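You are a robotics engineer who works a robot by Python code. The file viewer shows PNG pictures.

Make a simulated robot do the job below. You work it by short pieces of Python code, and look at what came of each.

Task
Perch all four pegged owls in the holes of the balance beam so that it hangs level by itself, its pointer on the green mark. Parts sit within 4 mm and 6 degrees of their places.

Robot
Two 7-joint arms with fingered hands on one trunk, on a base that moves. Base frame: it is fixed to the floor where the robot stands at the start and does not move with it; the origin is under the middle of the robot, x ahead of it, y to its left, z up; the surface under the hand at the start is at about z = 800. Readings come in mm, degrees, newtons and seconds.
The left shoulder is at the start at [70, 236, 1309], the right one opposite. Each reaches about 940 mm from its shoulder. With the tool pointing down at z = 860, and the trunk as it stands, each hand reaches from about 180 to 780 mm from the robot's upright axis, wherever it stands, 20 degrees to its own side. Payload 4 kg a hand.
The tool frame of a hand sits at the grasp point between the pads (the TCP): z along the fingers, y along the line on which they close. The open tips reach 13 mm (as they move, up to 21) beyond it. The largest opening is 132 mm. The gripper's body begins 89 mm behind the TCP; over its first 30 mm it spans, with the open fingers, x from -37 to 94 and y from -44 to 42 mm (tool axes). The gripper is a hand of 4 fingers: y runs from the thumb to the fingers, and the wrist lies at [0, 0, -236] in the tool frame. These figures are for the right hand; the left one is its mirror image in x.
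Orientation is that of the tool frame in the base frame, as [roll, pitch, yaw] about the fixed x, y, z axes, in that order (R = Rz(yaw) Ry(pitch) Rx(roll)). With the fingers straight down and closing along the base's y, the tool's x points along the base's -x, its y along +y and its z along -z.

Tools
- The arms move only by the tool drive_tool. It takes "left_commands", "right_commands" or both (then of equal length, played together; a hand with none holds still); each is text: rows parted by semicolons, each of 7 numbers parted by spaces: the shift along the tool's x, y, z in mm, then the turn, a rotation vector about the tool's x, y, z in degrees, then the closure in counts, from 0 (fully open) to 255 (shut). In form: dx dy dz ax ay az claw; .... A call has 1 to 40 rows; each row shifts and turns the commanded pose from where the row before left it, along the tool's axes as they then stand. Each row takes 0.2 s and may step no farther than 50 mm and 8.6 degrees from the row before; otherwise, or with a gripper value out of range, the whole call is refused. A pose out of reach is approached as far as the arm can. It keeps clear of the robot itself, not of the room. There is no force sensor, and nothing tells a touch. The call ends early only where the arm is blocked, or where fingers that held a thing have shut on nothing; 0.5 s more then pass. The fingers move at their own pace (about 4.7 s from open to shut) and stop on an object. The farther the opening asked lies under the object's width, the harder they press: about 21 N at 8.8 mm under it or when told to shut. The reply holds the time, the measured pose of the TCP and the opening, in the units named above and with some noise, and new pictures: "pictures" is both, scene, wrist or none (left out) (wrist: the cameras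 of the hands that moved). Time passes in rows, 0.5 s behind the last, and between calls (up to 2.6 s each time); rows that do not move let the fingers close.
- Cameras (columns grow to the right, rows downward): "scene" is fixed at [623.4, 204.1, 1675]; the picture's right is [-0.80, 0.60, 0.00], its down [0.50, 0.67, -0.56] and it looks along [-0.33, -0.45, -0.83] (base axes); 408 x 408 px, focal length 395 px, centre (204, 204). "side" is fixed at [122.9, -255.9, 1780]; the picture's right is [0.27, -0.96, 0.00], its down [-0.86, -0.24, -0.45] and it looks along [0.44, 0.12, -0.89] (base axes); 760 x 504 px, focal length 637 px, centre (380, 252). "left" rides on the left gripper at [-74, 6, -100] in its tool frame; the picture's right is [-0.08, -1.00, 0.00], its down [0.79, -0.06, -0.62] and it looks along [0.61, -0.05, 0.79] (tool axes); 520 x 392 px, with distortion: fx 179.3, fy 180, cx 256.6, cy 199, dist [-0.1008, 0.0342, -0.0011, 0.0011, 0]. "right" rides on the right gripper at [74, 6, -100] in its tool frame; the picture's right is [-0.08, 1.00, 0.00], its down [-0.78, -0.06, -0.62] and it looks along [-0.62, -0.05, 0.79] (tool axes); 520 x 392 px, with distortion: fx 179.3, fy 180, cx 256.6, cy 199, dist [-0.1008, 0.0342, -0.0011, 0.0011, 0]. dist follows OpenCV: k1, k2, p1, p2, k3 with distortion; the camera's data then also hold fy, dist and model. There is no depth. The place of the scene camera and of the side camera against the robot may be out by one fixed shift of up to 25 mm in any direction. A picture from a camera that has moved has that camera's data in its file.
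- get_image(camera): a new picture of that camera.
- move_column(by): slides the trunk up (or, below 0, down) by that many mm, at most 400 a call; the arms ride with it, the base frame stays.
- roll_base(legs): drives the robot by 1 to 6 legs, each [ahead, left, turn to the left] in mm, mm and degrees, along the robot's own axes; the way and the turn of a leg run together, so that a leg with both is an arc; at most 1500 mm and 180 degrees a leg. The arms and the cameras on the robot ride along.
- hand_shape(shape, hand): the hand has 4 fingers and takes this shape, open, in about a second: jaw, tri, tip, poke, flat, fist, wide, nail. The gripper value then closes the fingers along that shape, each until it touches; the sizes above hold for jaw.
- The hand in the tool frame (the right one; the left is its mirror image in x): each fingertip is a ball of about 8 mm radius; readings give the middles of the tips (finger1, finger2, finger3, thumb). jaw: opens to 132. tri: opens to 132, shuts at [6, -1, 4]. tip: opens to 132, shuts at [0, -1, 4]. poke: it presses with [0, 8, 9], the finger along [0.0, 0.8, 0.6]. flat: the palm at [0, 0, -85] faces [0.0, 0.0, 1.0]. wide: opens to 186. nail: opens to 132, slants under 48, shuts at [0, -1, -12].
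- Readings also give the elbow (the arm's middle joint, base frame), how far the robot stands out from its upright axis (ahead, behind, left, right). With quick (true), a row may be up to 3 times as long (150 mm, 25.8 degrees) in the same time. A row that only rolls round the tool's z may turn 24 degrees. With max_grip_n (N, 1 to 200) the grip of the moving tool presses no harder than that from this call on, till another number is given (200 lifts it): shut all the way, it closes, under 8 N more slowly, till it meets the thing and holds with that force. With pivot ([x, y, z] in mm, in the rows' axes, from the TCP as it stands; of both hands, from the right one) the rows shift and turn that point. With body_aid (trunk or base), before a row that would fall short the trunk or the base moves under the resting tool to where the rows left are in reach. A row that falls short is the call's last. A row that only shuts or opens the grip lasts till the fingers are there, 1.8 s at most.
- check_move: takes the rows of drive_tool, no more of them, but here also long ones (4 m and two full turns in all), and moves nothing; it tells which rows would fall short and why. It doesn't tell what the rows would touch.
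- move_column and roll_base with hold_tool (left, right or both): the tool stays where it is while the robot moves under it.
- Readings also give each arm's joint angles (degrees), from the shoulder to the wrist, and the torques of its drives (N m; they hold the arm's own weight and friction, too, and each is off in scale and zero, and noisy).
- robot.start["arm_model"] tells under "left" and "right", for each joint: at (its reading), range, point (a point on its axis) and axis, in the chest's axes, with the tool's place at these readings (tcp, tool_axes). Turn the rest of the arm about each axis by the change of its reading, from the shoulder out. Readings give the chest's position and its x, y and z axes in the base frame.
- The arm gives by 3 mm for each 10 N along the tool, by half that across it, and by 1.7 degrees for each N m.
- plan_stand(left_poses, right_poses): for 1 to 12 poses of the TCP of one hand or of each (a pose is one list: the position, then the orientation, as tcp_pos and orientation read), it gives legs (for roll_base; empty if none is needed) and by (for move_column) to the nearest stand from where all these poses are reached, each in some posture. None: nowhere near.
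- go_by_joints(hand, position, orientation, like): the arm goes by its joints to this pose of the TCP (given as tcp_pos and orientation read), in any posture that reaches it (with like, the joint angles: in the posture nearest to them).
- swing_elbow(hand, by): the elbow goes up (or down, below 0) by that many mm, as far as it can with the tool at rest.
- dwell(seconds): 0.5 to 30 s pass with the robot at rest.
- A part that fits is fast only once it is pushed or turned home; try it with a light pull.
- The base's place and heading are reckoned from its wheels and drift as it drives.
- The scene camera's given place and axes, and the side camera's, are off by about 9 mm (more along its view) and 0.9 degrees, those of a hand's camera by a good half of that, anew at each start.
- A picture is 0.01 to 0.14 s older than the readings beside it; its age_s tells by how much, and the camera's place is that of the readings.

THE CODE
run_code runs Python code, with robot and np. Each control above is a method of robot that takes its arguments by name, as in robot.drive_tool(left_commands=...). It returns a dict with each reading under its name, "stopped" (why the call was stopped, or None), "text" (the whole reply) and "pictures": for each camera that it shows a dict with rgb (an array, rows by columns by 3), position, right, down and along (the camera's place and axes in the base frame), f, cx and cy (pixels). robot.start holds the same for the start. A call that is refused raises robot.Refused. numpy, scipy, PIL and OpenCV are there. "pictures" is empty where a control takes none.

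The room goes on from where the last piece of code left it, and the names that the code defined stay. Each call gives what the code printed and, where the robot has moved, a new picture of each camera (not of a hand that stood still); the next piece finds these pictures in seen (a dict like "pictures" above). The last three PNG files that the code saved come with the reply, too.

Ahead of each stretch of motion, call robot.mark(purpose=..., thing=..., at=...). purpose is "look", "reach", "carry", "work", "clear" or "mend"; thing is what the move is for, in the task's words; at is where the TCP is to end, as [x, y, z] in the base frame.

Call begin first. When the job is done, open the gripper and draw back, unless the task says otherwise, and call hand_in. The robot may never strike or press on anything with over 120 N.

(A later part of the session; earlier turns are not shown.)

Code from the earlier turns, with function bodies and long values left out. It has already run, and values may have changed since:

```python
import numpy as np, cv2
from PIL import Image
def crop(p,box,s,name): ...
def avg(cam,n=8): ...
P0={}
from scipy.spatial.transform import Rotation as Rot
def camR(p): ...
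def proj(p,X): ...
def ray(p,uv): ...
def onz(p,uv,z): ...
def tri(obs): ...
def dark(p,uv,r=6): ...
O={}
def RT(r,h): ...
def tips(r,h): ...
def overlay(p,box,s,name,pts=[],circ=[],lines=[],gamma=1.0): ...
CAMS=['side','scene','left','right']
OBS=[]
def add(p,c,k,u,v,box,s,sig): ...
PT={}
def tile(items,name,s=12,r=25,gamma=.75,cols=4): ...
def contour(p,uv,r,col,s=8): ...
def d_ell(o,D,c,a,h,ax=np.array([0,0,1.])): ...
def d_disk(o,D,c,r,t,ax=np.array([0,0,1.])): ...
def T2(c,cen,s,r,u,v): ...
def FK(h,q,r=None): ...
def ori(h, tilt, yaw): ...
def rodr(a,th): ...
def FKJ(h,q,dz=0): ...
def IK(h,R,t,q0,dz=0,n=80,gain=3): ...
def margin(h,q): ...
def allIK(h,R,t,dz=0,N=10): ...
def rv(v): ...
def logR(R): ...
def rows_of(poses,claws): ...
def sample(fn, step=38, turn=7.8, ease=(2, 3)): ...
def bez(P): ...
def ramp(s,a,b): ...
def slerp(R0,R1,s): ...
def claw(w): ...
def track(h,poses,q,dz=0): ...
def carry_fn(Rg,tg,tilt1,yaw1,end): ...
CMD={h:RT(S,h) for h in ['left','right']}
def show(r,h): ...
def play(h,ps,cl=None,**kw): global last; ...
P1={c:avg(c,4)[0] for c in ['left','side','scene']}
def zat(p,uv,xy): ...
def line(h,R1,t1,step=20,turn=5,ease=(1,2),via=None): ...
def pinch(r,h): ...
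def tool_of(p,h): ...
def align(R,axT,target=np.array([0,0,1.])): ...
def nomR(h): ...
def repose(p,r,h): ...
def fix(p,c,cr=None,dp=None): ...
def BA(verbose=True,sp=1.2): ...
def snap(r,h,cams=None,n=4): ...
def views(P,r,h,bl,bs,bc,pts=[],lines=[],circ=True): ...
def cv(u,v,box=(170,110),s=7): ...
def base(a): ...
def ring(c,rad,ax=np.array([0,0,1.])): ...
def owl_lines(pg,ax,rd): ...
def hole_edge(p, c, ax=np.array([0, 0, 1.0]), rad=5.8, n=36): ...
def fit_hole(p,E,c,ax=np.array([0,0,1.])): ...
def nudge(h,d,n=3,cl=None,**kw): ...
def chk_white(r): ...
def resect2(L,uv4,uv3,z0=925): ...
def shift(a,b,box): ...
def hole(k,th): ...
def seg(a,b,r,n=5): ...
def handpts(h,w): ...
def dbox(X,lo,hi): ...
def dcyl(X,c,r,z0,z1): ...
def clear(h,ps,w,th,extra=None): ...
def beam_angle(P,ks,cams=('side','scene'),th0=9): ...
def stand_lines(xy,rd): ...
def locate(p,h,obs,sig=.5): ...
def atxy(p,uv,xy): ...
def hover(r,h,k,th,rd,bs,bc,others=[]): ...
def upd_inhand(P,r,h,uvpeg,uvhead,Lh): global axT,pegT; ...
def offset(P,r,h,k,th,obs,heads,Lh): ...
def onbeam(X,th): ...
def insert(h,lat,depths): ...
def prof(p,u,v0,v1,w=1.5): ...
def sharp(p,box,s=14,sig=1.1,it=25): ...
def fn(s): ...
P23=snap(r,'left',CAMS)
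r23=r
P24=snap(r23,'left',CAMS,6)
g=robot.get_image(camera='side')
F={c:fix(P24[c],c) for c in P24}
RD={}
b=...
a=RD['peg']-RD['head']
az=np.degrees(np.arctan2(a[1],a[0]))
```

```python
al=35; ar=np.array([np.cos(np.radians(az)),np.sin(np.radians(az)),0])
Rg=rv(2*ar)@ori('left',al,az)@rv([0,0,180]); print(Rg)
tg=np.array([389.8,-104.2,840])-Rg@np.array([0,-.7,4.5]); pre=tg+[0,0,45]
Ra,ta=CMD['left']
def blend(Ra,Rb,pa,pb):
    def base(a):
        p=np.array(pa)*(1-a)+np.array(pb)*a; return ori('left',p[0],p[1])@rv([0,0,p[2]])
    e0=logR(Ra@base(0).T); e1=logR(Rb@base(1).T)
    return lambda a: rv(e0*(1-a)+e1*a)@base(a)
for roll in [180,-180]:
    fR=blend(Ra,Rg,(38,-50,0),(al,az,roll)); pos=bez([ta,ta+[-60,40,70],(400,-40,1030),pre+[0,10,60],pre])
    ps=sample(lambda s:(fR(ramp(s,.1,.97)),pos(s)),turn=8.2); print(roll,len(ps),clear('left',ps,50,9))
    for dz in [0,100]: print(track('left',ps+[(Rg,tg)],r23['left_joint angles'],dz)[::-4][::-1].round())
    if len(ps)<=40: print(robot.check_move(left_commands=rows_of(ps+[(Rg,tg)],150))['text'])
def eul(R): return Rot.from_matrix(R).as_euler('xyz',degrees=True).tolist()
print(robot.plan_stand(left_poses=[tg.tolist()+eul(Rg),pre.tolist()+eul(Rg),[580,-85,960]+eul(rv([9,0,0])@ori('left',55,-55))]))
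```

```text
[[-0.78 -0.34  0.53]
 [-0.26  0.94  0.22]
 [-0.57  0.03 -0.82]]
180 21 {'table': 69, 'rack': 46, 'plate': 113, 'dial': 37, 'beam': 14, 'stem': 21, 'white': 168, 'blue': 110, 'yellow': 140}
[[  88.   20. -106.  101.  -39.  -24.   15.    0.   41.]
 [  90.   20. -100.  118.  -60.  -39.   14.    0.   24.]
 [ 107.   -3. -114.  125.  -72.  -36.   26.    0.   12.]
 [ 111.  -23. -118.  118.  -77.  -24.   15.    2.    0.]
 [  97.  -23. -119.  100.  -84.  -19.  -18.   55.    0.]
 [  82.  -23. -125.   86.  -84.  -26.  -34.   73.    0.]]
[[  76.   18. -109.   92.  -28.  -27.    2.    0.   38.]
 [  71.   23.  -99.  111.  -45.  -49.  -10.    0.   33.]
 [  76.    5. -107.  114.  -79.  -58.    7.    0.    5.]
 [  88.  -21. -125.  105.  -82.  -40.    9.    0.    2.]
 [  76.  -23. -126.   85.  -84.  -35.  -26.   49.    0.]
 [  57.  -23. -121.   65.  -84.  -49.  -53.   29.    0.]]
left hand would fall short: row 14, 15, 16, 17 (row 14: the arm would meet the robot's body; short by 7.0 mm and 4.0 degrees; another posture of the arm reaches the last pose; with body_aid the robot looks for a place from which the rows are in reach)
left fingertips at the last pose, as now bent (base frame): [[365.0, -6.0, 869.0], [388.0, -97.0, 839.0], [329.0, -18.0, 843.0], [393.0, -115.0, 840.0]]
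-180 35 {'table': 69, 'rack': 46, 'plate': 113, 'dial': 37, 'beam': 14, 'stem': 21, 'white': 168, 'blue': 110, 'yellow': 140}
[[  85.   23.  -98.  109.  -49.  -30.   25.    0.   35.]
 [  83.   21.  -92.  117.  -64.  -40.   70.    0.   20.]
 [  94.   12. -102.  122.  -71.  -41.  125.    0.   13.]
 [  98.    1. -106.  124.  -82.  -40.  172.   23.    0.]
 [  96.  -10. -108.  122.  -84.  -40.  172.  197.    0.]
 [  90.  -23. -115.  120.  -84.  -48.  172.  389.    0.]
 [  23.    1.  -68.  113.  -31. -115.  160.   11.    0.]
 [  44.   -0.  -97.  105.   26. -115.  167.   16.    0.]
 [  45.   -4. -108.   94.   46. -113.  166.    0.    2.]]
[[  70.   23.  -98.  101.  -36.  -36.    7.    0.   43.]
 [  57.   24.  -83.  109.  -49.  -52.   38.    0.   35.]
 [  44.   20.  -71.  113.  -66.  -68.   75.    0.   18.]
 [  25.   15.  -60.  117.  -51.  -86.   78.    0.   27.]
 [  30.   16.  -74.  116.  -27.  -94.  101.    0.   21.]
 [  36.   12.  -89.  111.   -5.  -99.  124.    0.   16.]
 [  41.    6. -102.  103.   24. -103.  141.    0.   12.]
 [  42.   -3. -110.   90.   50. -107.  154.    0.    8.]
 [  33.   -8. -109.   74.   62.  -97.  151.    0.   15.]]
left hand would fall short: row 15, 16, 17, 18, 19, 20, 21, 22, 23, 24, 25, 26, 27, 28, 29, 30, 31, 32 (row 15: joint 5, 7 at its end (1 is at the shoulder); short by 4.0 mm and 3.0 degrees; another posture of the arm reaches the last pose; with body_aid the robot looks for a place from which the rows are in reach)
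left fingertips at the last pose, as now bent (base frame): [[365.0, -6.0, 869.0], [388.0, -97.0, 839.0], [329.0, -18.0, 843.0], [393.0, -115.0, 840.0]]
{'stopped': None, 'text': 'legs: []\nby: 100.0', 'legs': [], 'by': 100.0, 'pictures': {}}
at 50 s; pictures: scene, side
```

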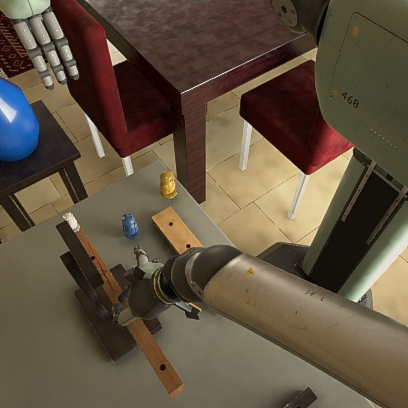

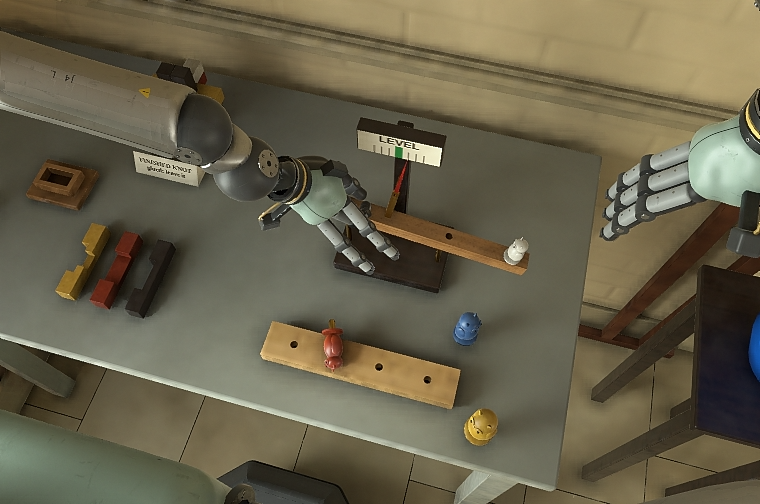

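```python
ft=onz(F['right'],(440/2.5,97/2.5),0); print('chair foot',ft,onz(F['right'],(287/2.5,115/2.5),0))
for z in [900,950,1000,1050]: print(z,onz(F['scene'],(310/3,95/3),z))
print('table corner',onz(F['scene'],(543/3,280/3),750),onz(F['scene'],(600/3,612/3),0))
def blend(h,Ra,Rb,pa,pb):
    def base(a):
        p=np.array(pa)*(1-a)+np.array(pb)*a; return ori(h,p[0],p[1])@rv([0,0,p[2]])
    e0=logR(Ra@base(0).T); e1=logR(Rb@base(1).T)
    return lambda a: rv(e0*(1-a)+e1*a)@base(a)
al=38
Rg=rv(-3*ar)@ori('right',al,az)@rv([0,0,180]); tg=np.array([389.8,-104.2,840])-Rg@np.array([0,-.7,4.5]); pre=tg+[0,0,48]
print(Rg[:,1],tg+Rg@np.array([-23,85,0]))
Rb2=rv([9,0,0])@ori('right',54,0); tb2=np.array([578,-88,992.])
Ra,ta=RT(r23,'right')
for roll in [180,-180]:
    fR=blend('right',Ra,Rg,(0,az,az),(al,az,roll)); pos=bez([ta,(440,-330,1120),pre+[0,-20,110],pre])
    ps=sample(lambda s:(fR(ramp(s,0,.95)),pos(s)),turn=8.2); print(roll,len(ps))
    T=track('right',ps+[(Rg,tg)],r23['right_joint angles']); print(T[::-4][::-1].round(),FKJ('right',T[-1][:7])[2][3])
    print(robot.check_move(right_commands=rows_of(ps+[(Rg,tg)],150))['text'])
    fR=blend('right',Rg,Rb2,(al,az,roll),(54,0,0)); pos=bez([tg,tg+[0,0,170],tb2+[-70,0,50],tb2])
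    p2=sample(lambda s:(fR(ramp(s,.1,.8)),pos(s)),turn=8.2); print(track('right',p2,T[-1][:7])[::-4][::-1].round())
```

```text
chair foot [ 227.11 -912.17    0.  ] [  224.71 -1285.84     0.  ]
900 [ 176.54 -952.8   900.  ]
950 [ 205.17 -876.68  950.  ]
1000 [ 233.79 -800.55 1000.  ]
1050 [ 262.41 -724.43 1050.  ]
table corner [  46.85 -706.55  750.  ] [ -29.54 -713.28    0.  ]
[ 0.34 -0.94  0.05] [ 399.15 -192.34  833.89]
180 24
[[-18. 139.  13.  95. -72.  45.  26.   0.   8.]
 [-13. 131.  16. 113. -64.  33.  68.   0.  16.]
 [-17. 125.  23. 133. -58.  15. 119.   0.  11.]
 [-35. 129.  33. 144. -51.  -8. 168.  12.   0.]
 [-64. 140.  50. 144. -58. -35. 172. 172.   0.]
 [-66. 147.  54. 144. -75. -45. 172. 400.   0.]
 [-66. 147.  55. 138. -82. -44. 172. 491.   0.]] [ 356.01 -403.81 1416.69]
right hand would fall short: row 12, 13, 14, 15, 16, 17, 18, 19, 20 (row 12: joint 4 at its end (1 is at the shoulder); short by 20.0 mm and 6.0 degrees; another posture of the arm reaches the last pose; with body_aid the robot looks for a place from which the rows are in reach)
right fingertips at the last pose, as now bent (base frame): [[431.0, -166.0, 859.0], [414.0, -173.0, 845.0], [397.0, -180.0, 831.0], [363.0, -33.0, 838.0]]
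[[-66. 147.  56. 139. -81. -44. 172. 476.   0.]
 [-66. 147.  55. 144. -79. -48. 172. 375.   0.]
 [-66. 147.  56. 144. -82. -51. 172. 266.   0.]
 [-66. 147.  57. 144. -84. -55. 172. 172.   0.]
 [-66. 147.  55. 142. -84. -60. 172. 145.   0.]
 [-66. 147.  55. 137. -84. -63. 145. 171.   0.]
 [-66. 147.  51. 125. -53. -61.  99. 143.   0.]]
-180 29
[[ -17.  139.   12.   97.  -69.   45.   26.    0.    8.]
 [ -12.  132.   14.  115.  -62.   33.   14.    0.   15.]
 [ -15.  127.   20.  130.  -57.   19.   -3.    0.   14.]
 [ -27.  128.   28.  142.  -51.    1.  -21.    0.    2.]
 [ -45.  136.   37.  144.  -48.  -21.  -40.   40.    0.]
 [ -66.  147.   45.  144.  -54.  -44.  -58.   39.    0.]
 [ -66.  147.   44.  144.  -64.  -64.  -70.  184.    0.]
 [ -66.  147.   37.  144.   -8.  -83. -145.  303.    0.]] [ 355.44 -409.56 1408.79]
right hand would fall short: row 15, 16, 17, 18, 19, 20, 21, 28, 29 (row 15: joint 1, 4 at its end (1 is at the shoulder); short by 21.0 mm and 8.0 degrees; another posture of the arm reaches the last pose; with body_aid the robot looks for a place from which the rows are in reach)
right fingertips at the last pose, as now bent (base frame): [[431.0, -167.0, 859.0], [414.0, -173.0, 845.0], [397.0, -180.0, 831.0], [363.0, -33.0, 838.0]]
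[[ -66.  147.   25.  144.   32.  -78. -172.  240.    0.]
 [ -66.  147.   20.  144.   61.  -82. -171.  238.    0.]
 [ -66.  147.   21.  144.   70.  -83. -147.  222.    0.]
 [ -66.  147.   23.  144.   78.  -85. -122.  210.    0.]
 [ -66.  147.   26.  144.   84.  -87.  -96.  200.    0.]
 [ -66.  147.   30.  144.   84.  -89.  -67.  195.    0.]
 [ -66.  147.   33.  139.   84.  -91.  -38.  216.    0.]
 [ -66.  147.   42.  133.   84.  -91.  -40.  297.    0.]]
at 50 s; pictures: scene, side
```

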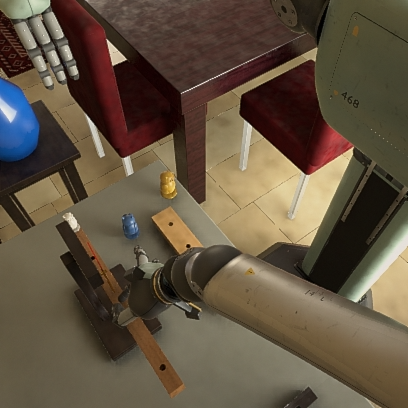

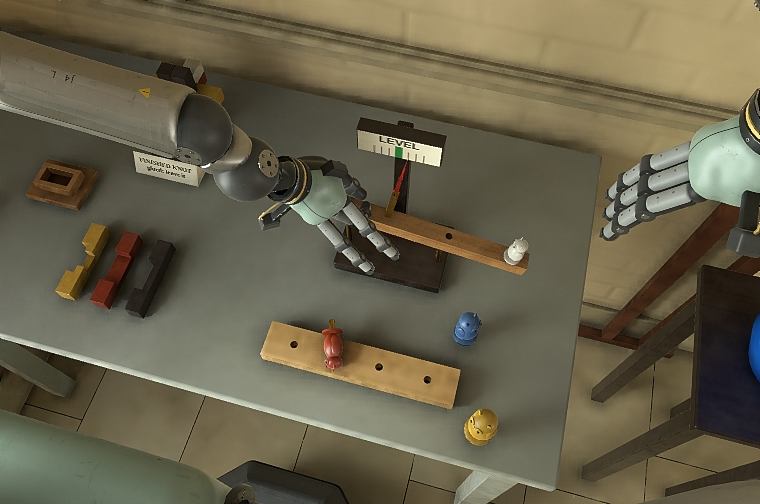

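```python
Ra,ta=CMD['left']; Rp=ori('left',35,-60); tp=np.array([630,250,1090.])
pos=bez([ta,ta-Ra[:,2]*70+[0,20,0],(590,120,1090),tp])
ps=sample(lambda s:(slerp(Ra,Rp,s),pos(s)),step=46,ease=(2,2)); c=clear('left',ps,20,9); print(len(ps),c)
ck=robot.check_move(left_commands=rows_of(ps,0))['text']; print(ck)
print(IK('left',Rp,tp,r23['left_joint angles'],110))
if ck.startswith('every') and min(c.values())>8:
    robot.mark(purpose='clear',thing='balance beam',at=tp.tolist())
    r=play('left',ps,0)
    robot.mark(purpose='mend',thing='red owl',at=tg.round().tolist())
    r=robot.move_column(by=110,hold_tool='both'); last=r; print(r['text'])
    CMD={h:RT(r,h) for h in CMD}
    Ra,ta=CMD['right']
    for roll in [180,-180]:
        fR=blend('right',Ra,Rg,(0,az,az),(al,az,roll)); pos=bez([ta,(450,-340,1080),pre+[0,-20,110],pre])
        ps=sample(lambda s:(fR(ramp(s,0,.95)),pos(s)),turn=8.2); print(roll,len(ps),clear('right',ps,60,9))
        print(robot.check_move(right_commands=rows_of(ps+[(Rg,tg)],150))['text'])
    print([(q.round().tolist(),round(margin('right',q))) for q in allIK('right',Rg,tg,N=16)])
```

```text
12 {'table': 125, 'rack': 126, 'plate': 113, 'dial': 38, 'beam': 11, 'stem': 21, 'white': 169, 'blue': 129, 'yellow': 225}
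every row is in reach
left fingertips at the last pose, as now bent (base frame): [[529.0, 223.0, 1086.0], [626.0, 246.0, 1085.0], [548.0, 190.0, 1112.0], [641.0, 256.0, 1087.0]]
(array([ 79.62,  57.93, -87.1 ,  89.38, -53.18,  11.48, -27.29]), np.float64(3.595288758982766e-13))
None t 53.6 [630.0, 250.7, 1088.4] [-179.6, -34.9, -60.2] w 131.9
 tips [[-22.9, 102.7, -11.9], [0.1, 74.4, 6.0], [23.9, 103.0, -13.8], [0.6, -76.1, 4.6]]
 q [116.5, 57.3, -121.5, 96.4, -44.4, 23.6, -12.2] tau [17.96, -5.24, 9.71, -1.75, 1.17, 0.24, 0.2] chest [4.9, 0.0, 1309.0] [0.1, -0.5, -0.3]
 err [ 0.   0.7 -1.6] [ 0.25 -0.23  0.03]
clock: 55.9
left_tcp_pos: [630.0, 250.2, 1088.5]
left_orientation: [-179.8, -34.9, -60.1]
left_width: 131.9
left_shape: tip
left_fingertips: [[-22.9, 102.7, -11.9], [0.1, 74.4, 6.0], [23.9, 103.0, -13.8], [0.6, -76.1, 4.6]]
left_joint angles: [104.7, 55.6, -124.7, 93.7, -33.1, 18.5, -15.4]
left_joint torques: [19.18, -2.47, 9.65, -1.01, 1.06, 0.4, 0.22]
left_elbow: [282.3, 507.4, 1453.6]
right_tcp_pos: [480.7, -462.4, 1221.7]
right_orientation: [179.9, -0.1, -179.9]
right_width: 131.7
right_shape: jaw
right_fingertips: [[22.7, 74.3, 4.5], [-0.3, 74.4, 5.2], [-23.2, 74.0, 5.0], [0.0, -74.8, 3.6]]
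right_joint angles: [-25.9, 128.1, 17.1, 102.3, -68.0, 29.9, 32.7]
right_joint torques: [9.84, 13.37, 6.2, -6.48, -0.13, -0.03, -0.08]
right_elbow: [196.7, -506.2, 1602.6]
trunk travel left (down, up): [-898.0, 42.0]
robot x, y, heading: [0.1, -0.5, -0.3]
stands out: [713.0, 288.0, 588.0, 585.0]
chest position: [3.8, 0.6, 1416.2]
chest axes: [[1.0, 0.0, -0.0034], [0.0, 1.0, 0.0002], [0.0034, -0.0002, 1.0]]
180 24 {'table': 73, 'rack': 48, 'plate': 127, 'dial': 68, 'beam': 115, 'stem': 72, 'white': 145, 'blue': 74, 'yellow': 113}
right hand would fall short: row 14, 15, 16, 17, 18, 19, 20, 21, 22, 23, 24 (row 14: joint 1, 7 at its end (1 is at the shoulder); short by 9.0 mm and 3.0 degrees; another posture of the arm reaches the last pose; with body_aid the robot looks for a place from which the rows are in reach)
right fingertips at the last pose, as now bent (base frame): [[432.0, -167.0, 858.0], [415.0, -174.0, 844.0], [398.0, -181.0, 830.0], [365.0, -34.0, 837.0]]
-180 29 {'table': 73, 'rack': 48, 'plate': 127, 'dial': 104, 'beam': 124, 'stem': 106, 'white': 160, 'blue': 76, 'yellow': 80}
right hand would fall short: row 18, 19, 20, 21, 22, 23, 24, 25, 26, 27, 28, 29 (row 18: joint 1, 2 at its end (1 is at the shoulder); short by 5.0 mm and 2.0 degrees; another posture of the arm reaches the last pose; with body_aid the robot looks for a place from which the rows are in reach)
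right fingertips at the last pose, as now bent (base frame): [[432.0, -167.0, 858.0], [415.0, -174.0, 844.0], [398.0, -181.0, 830.0], [364.0, -34.0, 837.0]]
[([-2.0, 40.0, -65.0, 114.0, 27.0, -51.0, 118.0], 30), ([170.0, 144.0, 126.0, 114.0, 24.0, -49.0, 110.0], 0)]
at 56 s; pictures: scene, left, side
```

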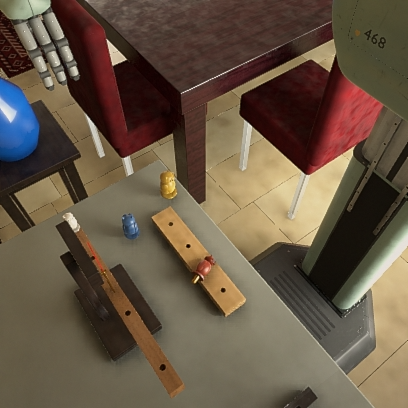

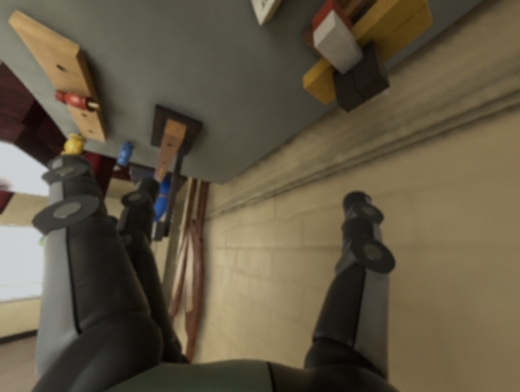

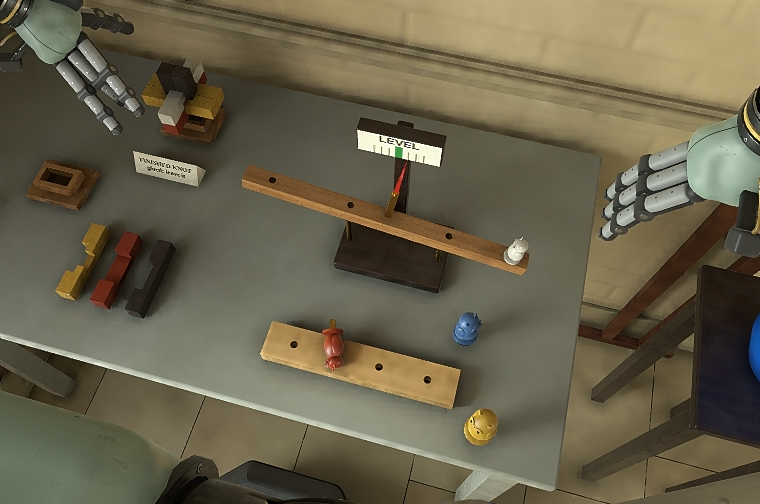

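```python
P25=snap(last,'left',CAMS,6); r25=last; repose(P25['right'],last,'right')
F={c:fix(P25[c],c) for c in P25}
q0=np.array(last['right_joint angles'])
for hz in [60,100,150]:
    q1,e=IK('right',Rg,tg+[0,0,hz],[-2,40,-65,114,27,-51,118])
    for qq in [q1,IK('right',Rg,tg+[0,0,hz],[-15,35,-35,120,0,-55,130],gain=0)[0]]:
        pj=[FKJ('right',q0+(qq-q0)*s)[:2] for s in np.linspace(0,1,21)]
        print(hz,qq.round(),clear('right',pj,132,9)); print('   ',[p[1].round().tolist() for p in pj[::2]])
tile([(P25['scene'],(204,269)),(P25['left'],(77,100))],'a.png',s=13,r=28,cols=2)
```

```text
60 [-12.  36. -50. 124.  27. -57. 104.] {'table': 47, 'rack': 22, 'plate': 112, 'dial': 129, 'beam': 67, 'stem': 124, 'white': 40, 'blue': 18, 'yellow': -8}
    [[477.0, -460.0, 1224.0], [480.0, -479.0, 1163.0], [481.0, -480.0, 1103.0], [481.0, -464.0, 1048.0], [479.0, -435.0, 1000.0], [476.0, -396.0, 962.0], [469.0, -349.0, 933.0], [458.0, -296.0, 913.0], [441.0, -238.0, 902.0], [418.0, -175.0, 898.0], [387.0, -106.0, 904.0]]
60 [-12.  36. -51. 124.  27. -57. 104.] {'table': 47, 'rack': 22, 'plate': 112, 'dial': 129, 'beam': 67, 'stem': 124, 'white': 40, 'blue': 18, 'yellow': -8}
    [[477.0, -460.0, 1224.0], [480.0, -479.0, 1163.0], [481.0, -480.0, 1103.0], [481.0, -465.0, 1048.0], [479.0, -436.0, 1000.0], [476.0, -397.0, 962.0], [469.0, -350.0, 934.0], [458.0, -297.0, 914.0], [442.0, -238.0, 902.0], [418.0, -175.0, 898.0], [387.0, -106.0, 904.0]]
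100 [-11.  37. -52. 131.  32. -63.  99.] {'table': 78, 'rack': 53, 'plate': 126, 'dial': 98, 'beam': 88, 'stem': 113, 'white': 60, 'blue': 16, 'yellow': 8}
    [[477.0, -460.0, 1224.0], [481.0, -477.0, 1163.0], [484.0, -474.0, 1104.0], [486.0, -454.0, 1052.0], [486.0, -421.0, 1010.0], [484.0, -379.0, 979.0], [479.0, -333.0, 958.0], [468.0, -283.0, 945.0], [449.0, -229.0, 938.0], [423.0, -171.0, 937.0], [387.0, -106.0, 944.0]]
100 [-10.  38. -53. 131.  32. -63. 101.] {'table': 78, 'rack': 53, 'plate': 126, 'dial': 99, 'beam': 88, 'stem': 113, 'white': 60, 'blue': 16, 'yellow': 8}
    [[477.0, -460.0, 1224.0], [481.0, -477.0, 1163.0], [484.0, -475.0, 1105.0], [486.0, -456.0, 1053.0], [487.0, -423.0, 1011.0], [485.0, -381.0, 980.0], [479.0, -334.0, 959.0], [468.0, -284.0, 946.0], [450.0, -230.0, 939.0], [423.0, -171.0, 937.0], [387.0, -106.0, 944.0]]
150 [  2.  41. -66. 138.  53. -72.  89.] {'table': 128, 'rack': 103, 'plate': 135, 'dial': 70, 'beam': 96, 'stem': 95, 'white': 80, 'blue': 43, 'yellow': 67}
    [[477.0, -460.0, 1224.0], [487.0, -476.0, 1165.0], [498.0, -469.0, 1112.0], [507.0, -444.0, 1069.0], [515.0, -407.0, 1040.0], [518.0, -364.0, 1022.0], [514.0, -321.0, 1013.0], [500.0, -276.0, 1007.0], [475.0, -228.0, 1000.0], [438.0, -172.0, 994.0], [387.0, -106.0, 994.0]]
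150 [ 10.  45. -74. 138.  49. -73. 101.] {'table': 129, 'rack': 104, 'plate': 136, 'dial': 72, 'beam': 102, 'stem': 95, 'white': 90, 'blue': 41, 'yellow': 60}
    [[477.0, -460.0, 1224.0], [485.0, -481.0, 1168.0], [494.0, -479.0, 1116.0], [502.0, -457.0, 1072.0], [509.0, -421.0, 1040.0], [512.0, -376.0, 1020.0], [509.0, -328.0, 1008.0], [497.0, -278.0, 1002.0], [473.0, -225.0, 998.0], [438.0, -168.0, 994.0], [387.0, -106.0, 994.0]]
at 56 s; pictures: a.png
```

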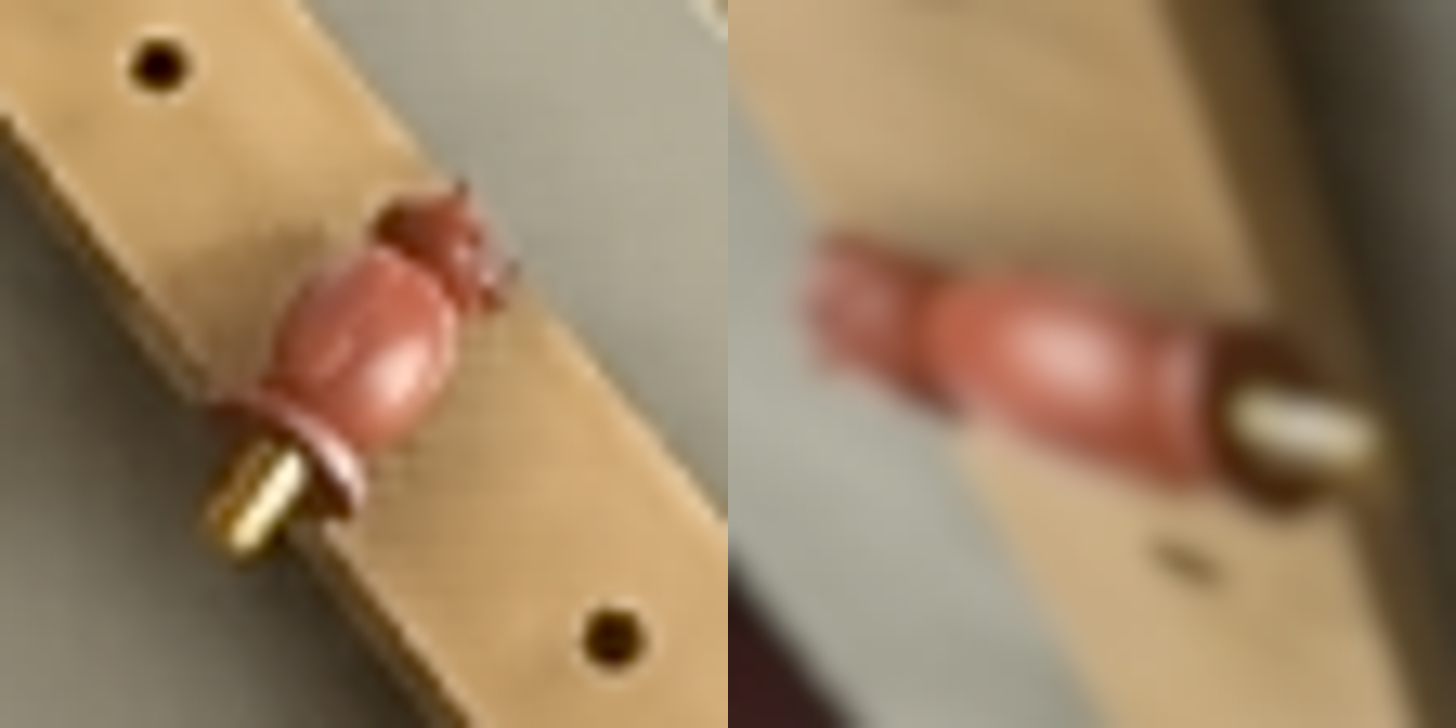

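```python
R1=ori('right',28,az)@rv([0,0,180]); t1=tg+[15,0,165]
q1,e=IK('right',R1,t1,[0,40,-60,130,35,-70,100],gain=0); print(q1,e)
pj=[FKJ('right',q0+(q1-q0)*s)[:2] for s in np.linspace(0,1,21)]; c=clear('right',pj,132,9); print(c)
print(np.array([FKJ('right',q0+(q1-q0)*s)[2][3] for s in np.linspace(0,1,6)]).round())
if min(c.values())>35:
    r=robot.hand_shape(shape='tip',hand='right')
    r=robot.go_by_joints(hand='right',position=t1.tolist(),orientation=eul(R1),like=q1.tolist()); last=r
    CMD['right']=(R1,t1); show(r,'right')
    P26=snap(r,'right'); r26=r; print(P26['right']['given']-P26['right']['position'])
    overlay(fix(P26['right'],'right'),(0,0,520,392),3,'a.png',pts=[PT[k] for k in ['R1','R3','R4','Kfl','Knl','Kfr','Knr','Pnl','Pnr']]+list(RD.values()),circ=[(t,8) for t in tips(r,'right')],gamma=.7)
```

```text
[-13.2   16.96 -30.63 137.1   19.57 -89.85  86.42] 4.926657345457423e-13
{'table': 118, 'rack': 96, 'plate': 133, 'dial': 81, 'beam': 103, 'stem': 102, 'white': 86, 'blue': 29, 'yellow': 50}
[[ 194. -501. 1603.]
 [ 138. -566. 1496.]
 [  85. -578. 1369.]
 [  45. -535. 1244.]
 [  23. -444. 1143.]
 [  19. -320. 1083.]]
at 56 s; pictures: none, as the robot has not moved
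```

```python
best=[]
for tl_ in [30,38]:
  for dx in [0,30,60]:
    for hz in [150,175]:
        R1=ori('right',tl_,az)@rv([0,0,180]); t1=tg+[dx,0,hz]
        q1,e=IK('right',R1,t1,[10,45,-74,135,45,-70,100],gain=.3)
        pj=[FKJ('right',q0+(q1-q0)*s)[:2] for s in np.linspace(0,1,15)]; c=clear('right',pj,132,9)
        print(tl_,dx,hz,q1.round(),round(e,1),min(c.values()),min(c,key=c.get))
        if margin('right',q1)>6 and e<.5: best.append((min(c.values()),R1,t1,q1))
m,R1,t1,q1=max(best,key=lambda b:b[0]); print(m,t1,q1)
if m>35:
    r=robot.hand_shape(shape='tip',hand='right')
    r=robot.go_by_joints(hand='right',position=t1.tolist(),orientation=eul(R1),like=q1.tolist()); last=r
    CMD['right']=(R1,t1); show(r,'right')
    P26=snap(r,'right'); r26=r; print(P26['right']['given']-P26['right']['position'])
    overlay(fix(P26['right'],'right'),(0,0,520,392),3,'a.png',pts=[PT[k] for k in ['R1','R3','R4','Kfl','Knl','Kfr','Knr','Pnl','Pnr']]+list(RD.values()),circ=[(t,8) for t in tips(r,'right')],gamma=.7)
```

```text
30 0 150 [-14.  24. -39. 137.  34. -83.  81.] 0.0 29 blue
30 0 175 [ -4.  31. -48. 140.  42. -89.  85.] 0.0 58 blue
30 30 150 [-16.  12. -27. 134.  20. -85.  80.] 0.0 18 blue
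30 30 175 [ -9.  19. -35. 137.  33. -90.  79.] 0.0 50 blue
30 60 150 [-14.   5. -20. 130.  10. -85.  81.] 0.0 14 blue
30 60 175 [ -9.  10. -26. 133.  22. -90.  77.] 0.0 42 blue
38 0 150 [-11.  40. -43. 139.  10. -70. 119.] 0.0 19 yellow
38 0 175 [-16.  30. -41. 142.  32. -74.  88.] 0.0 38 blue
38 30 150 [-18.  23. -23. 135. -12. -71. 117.] 0.0 11 yellow
38 30 175 [-22.  11. -22. 139.   8. -76.  87.] 0.0 25 yellow
38 60 150 [-17.  12. -15. 131. -22. -73. 113.] 0.0 10 yellow
38 60 175 [-19.   2. -14. 135.  -7. -78.  90.] 0.0 20 blue
50 [ 417.36 -105.62 1018.58] [ -8.64  19.38 -35.4  136.58  32.73 -89.73  78.75]
None t 62.1 [417.1, -106.7, 1019.5] [-180.0, -30.1, 19.5] w 131.7
 tips [[23.2, 101.8, -11.4], [-0.3, 74.4, 5.2], [-23.6, 102.3, -12.3], [0.0, -75.8, 4.2]]
 q [-9.5, 19.6, -35.2, 136.9, 31.4, -89.0, 80.0] tau [3.07, 0.72, 2.16, 9.51, -0.06, 0.54, -0.13] chest [2.5, 0.5, 1418.7] [0.1, -0.5, -0.3]
 err [-0.26 -1.08  0.92] [ 0.03 -0.09 -0.19]
[-0.68  0.73 -2.33]
at 62 s; pictures: scene, right, side, a.png
```

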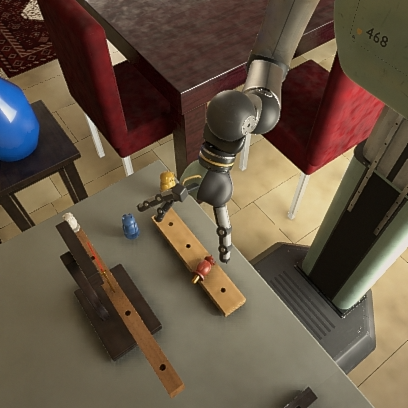

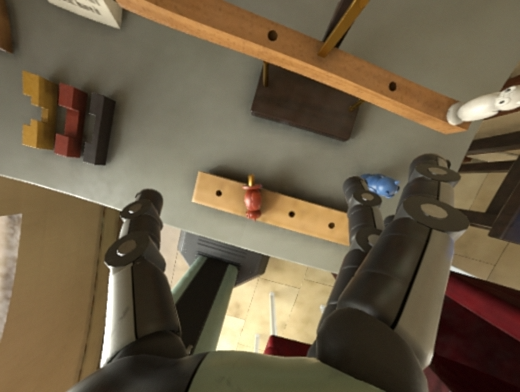

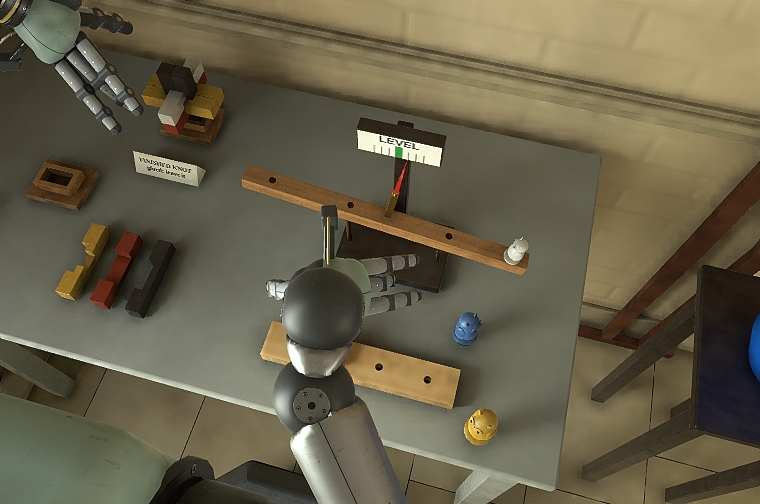

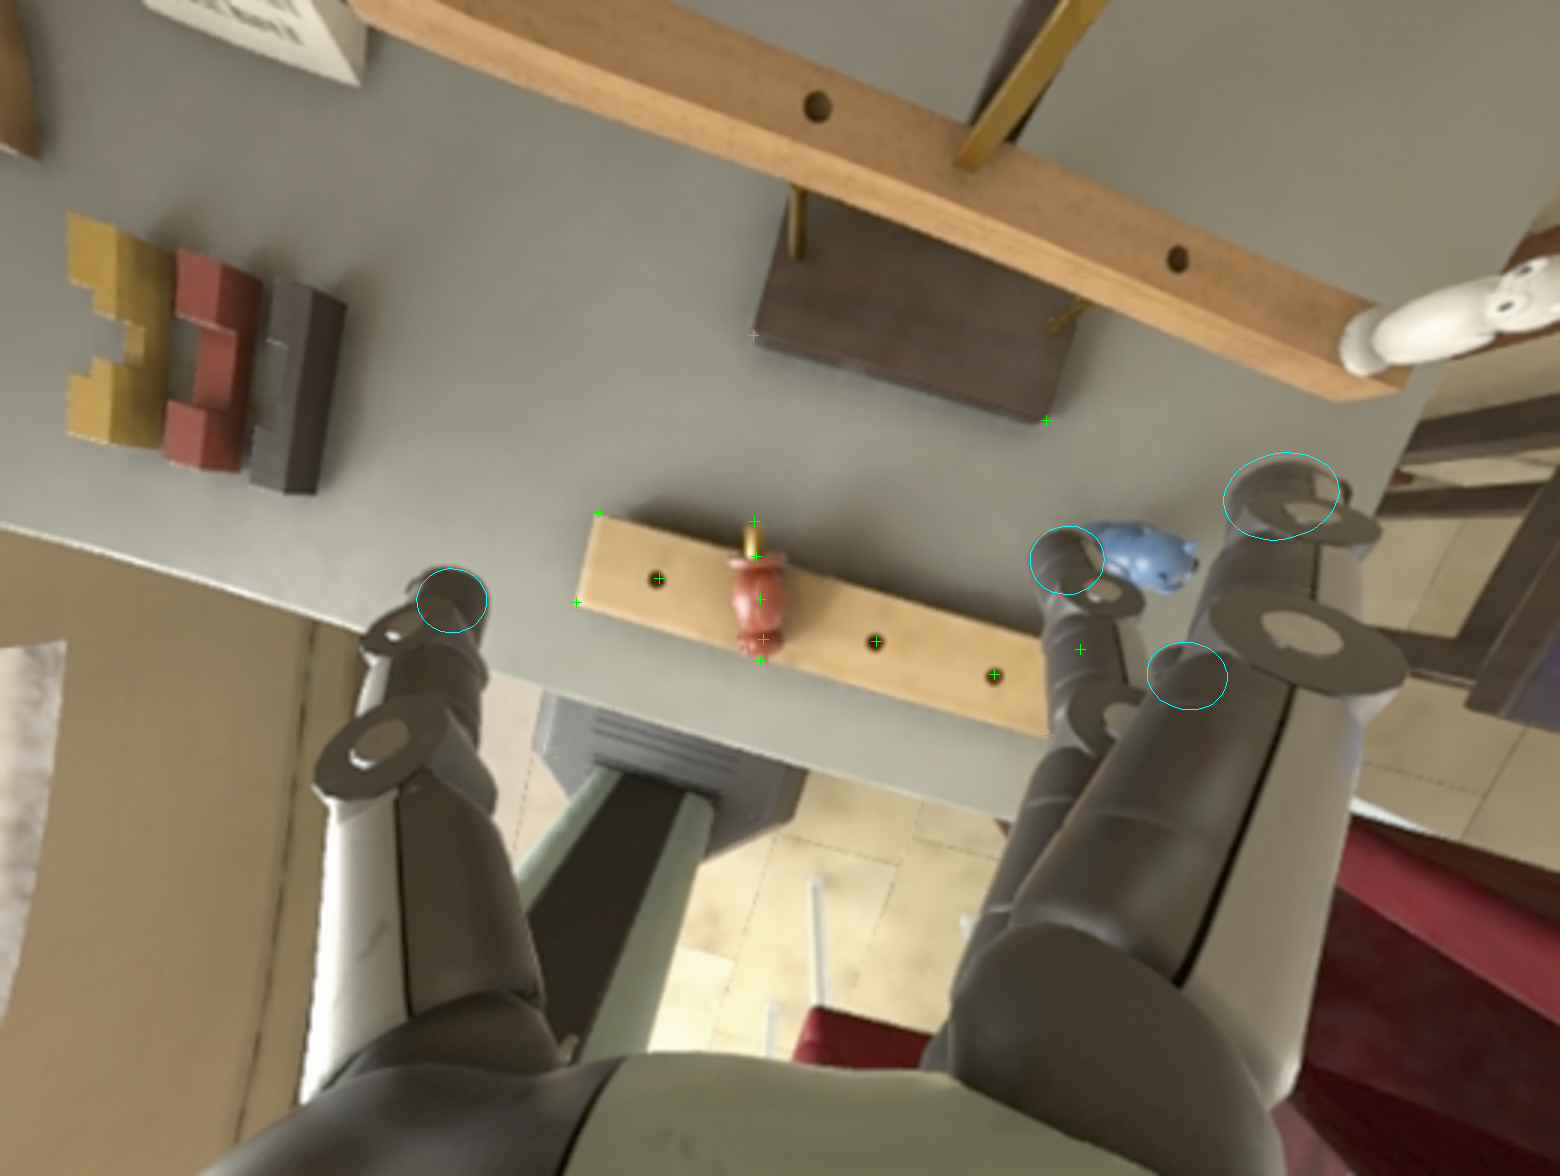

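```python
p=P26['right']
for k,uv in [('R1',(657,579)),('R3',(875,642)),('R4',(995,676)),('C2',(818,106)),('C3',(1178,259))]: OBS.append((p,'right',k,dark(p,np.array(uv)/3,8 if k[0]=='C' else 6),.3))
for k,uv in [('Kfl',(597,513)),('Knl',(576,603)),('Pnl',(753,335)),('Pnr',(1047,420))]: add(p,'right',k,*uv,(0,0),3,.8)
for k in '123':
    OBS.append((P0['side'],'side','C'+k,dark(P25['side'],proj(F['side'],hole('B'+k,9))[0],6),.25))
    if k!='3': OBS.append((P0['scene'],'scene','C'+k,dark(P25['scene'],proj(F['scene'],hole('B'+k,9))[0],4),.25))
T=tips(r26,'right'); OBS.append((p,'right',T[1],np.array([1066,565])/3,1.2)); OBS.append((p,'right',T[3],np.array([451,602])/3,1.2))
for k in ['R1','R3','R4']: OBS.append((P24['right'],'right',k,dark(P24['right'],proj(fix(P24['right'],'right'),PT[k])[0],7),.3))
for n,(a,b,c,d_) in dict(peg=((370,118),(357,668),(225,535),(751,522)),disk=((374,236),(372,556),(287,452),(756,560)),body=((383,385),(388,410),(360,348),(758,600)),head=((392,545),(412,262),(437,252),(761,641))).items():
    add(P0['side'],'side','r'+n,*a,(295,308),10,.6); add(P24['right'],'right','r'+n,*b,(385,0),10,.8); add(P0['scene'],'scene','r'+n,*c,(176,241),13,.6); add(p,'right','r'+n,*d_,(0,0),3,.8)
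BA(False,1.5); print({k:PT[k] for k in PT if k[0] in 'rC' or k in('R1','R3')})
Rg=rv(-3*ar)@ori('right',al,az)@rv([0,0,180]); tg=PT['rbody']-Rg@np.array([0,-.7,4.5]); pre=tg+[0,0,32]
ps=line('right',Rg,pre,step=22,ease=(2,3))
for roll in [180,-180]:
    fR=blend('right',Rg,Rb2,(al,az,roll),(54,0,0)); pos=bez([tg,tg+[0,0,170],tb2+[-70,0,50],tb2])
    p2=sample(lambda s:(fR(ramp(s,.1,.8)),pos(s)),turn=16,step=70)
    print(roll,robot.check_move(right_commands=rows_of(ps+p2+[(Rb2,tb2-[0,-5,32])],150))['text'])
r=play('right',ps,claw(46))
P27=snap(r,'right'); r27=r; print(P27['right']['given']-P27['right']['position'])
overlay(fix(P27['right'],'right'),(0,0,520,392),3,'b.png',pts=[PT[k] for k in ['R1','R3','R4','Kfl','Knl','Kfr','Knr','Pnl','Pnr']],gamma=.7)
views(P27,r,'right',(170,110,340,260),(285,290),(165,225),pts=[PT['r'+n] for n in ['peg','disk','body','head']])
```

```text
side [-9.05 15.1  13.88 -0.12  0.44  0.57] [2.51 2.16 1.36 0.15 0.16 0.1 ]
scene [ 7.97 -0.07 23.01  0.02 -0.32 -0.45] [1.71 1.67 1.33 0.12 0.13 0.11]
left [ 3.11 -3.41  2.83  0.04 -0.24 -0.23] [0.57 0.6  0.76 0.17 0.14 0.13]
right [ 5.38 -1.62  1.83  0.46 -0.38 -0.08] [0.62 0.63 0.74 0.17 0.14 0.12]
B1 [581.33  34.34 924.36] [0.67 0.63 0.97]
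B2 [581.26 -89.38 924.43] [0.64 0.61 0.96]
B3 [ 581.35 -245.53  924.36] [0.79 0.7  0.99]
B4 [ 581.56 -345.36  924.17] [0.8  0.77 0.99]
wbody [406.94  63.44 810.94] [0.79 0.79 2.68]
wdisk [406.12  44.48 812.87] [0.77 0.84 2.35]
weye1 [406.47  85.16 822.57] [0.69 0.7  1.87]
weye2 [397.35  84.76 818.55] [0.69 0.7  1.83]
whead [406.14  83.89 810.69] [0.8  0.8  2.95]
wpeg [405.61  25.   816.23] [0.77 0.9  2.04]
pic [ 0.45 -0.17 -0.11 -0.02 -0.   -0.08] given-read [ 2.14 -0.5  -0.14]
pic [-0.2  -0.45 -0.    0.    0.    0.03] given-read [-0.48 -0.32  1.81]
pic [ 0.42 -0.88 -0.24 -0.08  0.   -0.02] given-read [1.55 0.94 0.85]
pic [-1.02  0.6   0.66  0.    0.04 -0.09] given-read [-1.03  2.24 -0.2 ]
pic [ 0.91 -0.95 -0.25 -0.01 -0.01  0.07] given-read [ 1.33 -0.9   0.11]
pic [ 0.99 -0.65  0.25 -0.03 -0.01  0.01] given-read [ 2.41 -0.28  0.72]
pic [-0.21 -0.41 -1.45  0.    0.01  0.04] given-read [-0.68  0.73 -2.33]
pic [-0.9   0.23  0.27  0.02  0.05  0.  ] given-read [ 0.24 -0.9  -0.24]
shift [-10.65   1.27 -14.38] rms 0.4215189099830524
{'R1': array([381.54, -42.44, 825.67]), 'R3': array([ 381.37, -177.45,  825.78]), 'C1': array([581.51,  42.84, 953.7 ]), 'C2': array([581.46, -79.23, 934.76]), 'C3': array([ 581.11, -233.31,  910.67]), 'rbody': array([ 389.06, -104.54,  842.5 ]), 'rdisk': array([410.94, -96.61, 843.47]), 'rhead': array([ 366.82, -112.38,  840.07]), 'rpeg': array([429.27, -89.98, 843.61])}
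180 every row is in reach
right fingertips at the last pose, as now bent (base frame): [[555.0, 19.0, 965.0], [582.0, -10.0, 969.0], [582.0, 13.0, 1001.0], [581.0, -158.0, 946.0]]
-180 right hand would fall short: row 21, 22, 23, 24, 25, 26, 27, 28, 29 (row 21: the arm would meet the robot's body; short by 10.0 mm and 10.0 degrees; another posture of the arm reaches the last pose; with body_aid the robot looks for a place from which the rows are in reach)
right fingertips at the last pose, as now bent (base frame): [[555.0, 20.0, 965.0], [582.0, -9.0, 969.0], [582.0, 14.0, 1001.0], [581.0, -158.0, 946.0]]
None t 64.6 [385.1, -105.7, 880.3] [176.4, -37.6, 22.0] w 46.4
 tips [[23.2, 101.0, -11.6], [0.1, 29.5, 4.5], [-22.6, 101.1, -11.1], [-0.1, -33.6, 2.8]]
 q [-32.7, 6.2, -20.7, 120.9, 11.8, -49.4, 76.3] tau [-0.85, -1.06, 0.03, 10.83, -0.21, 0.5, -0.12] chest [3.7, 1.4, 1418.5] [0.1, -0.5, -0.3]
 err [-1.52  0.26  2.22] [0.02 0.37 0.09]
[ 0.62 -0.34 -0.82]
at 65 s; pictures: scene, right, side, b.png, a.png, c.png
```

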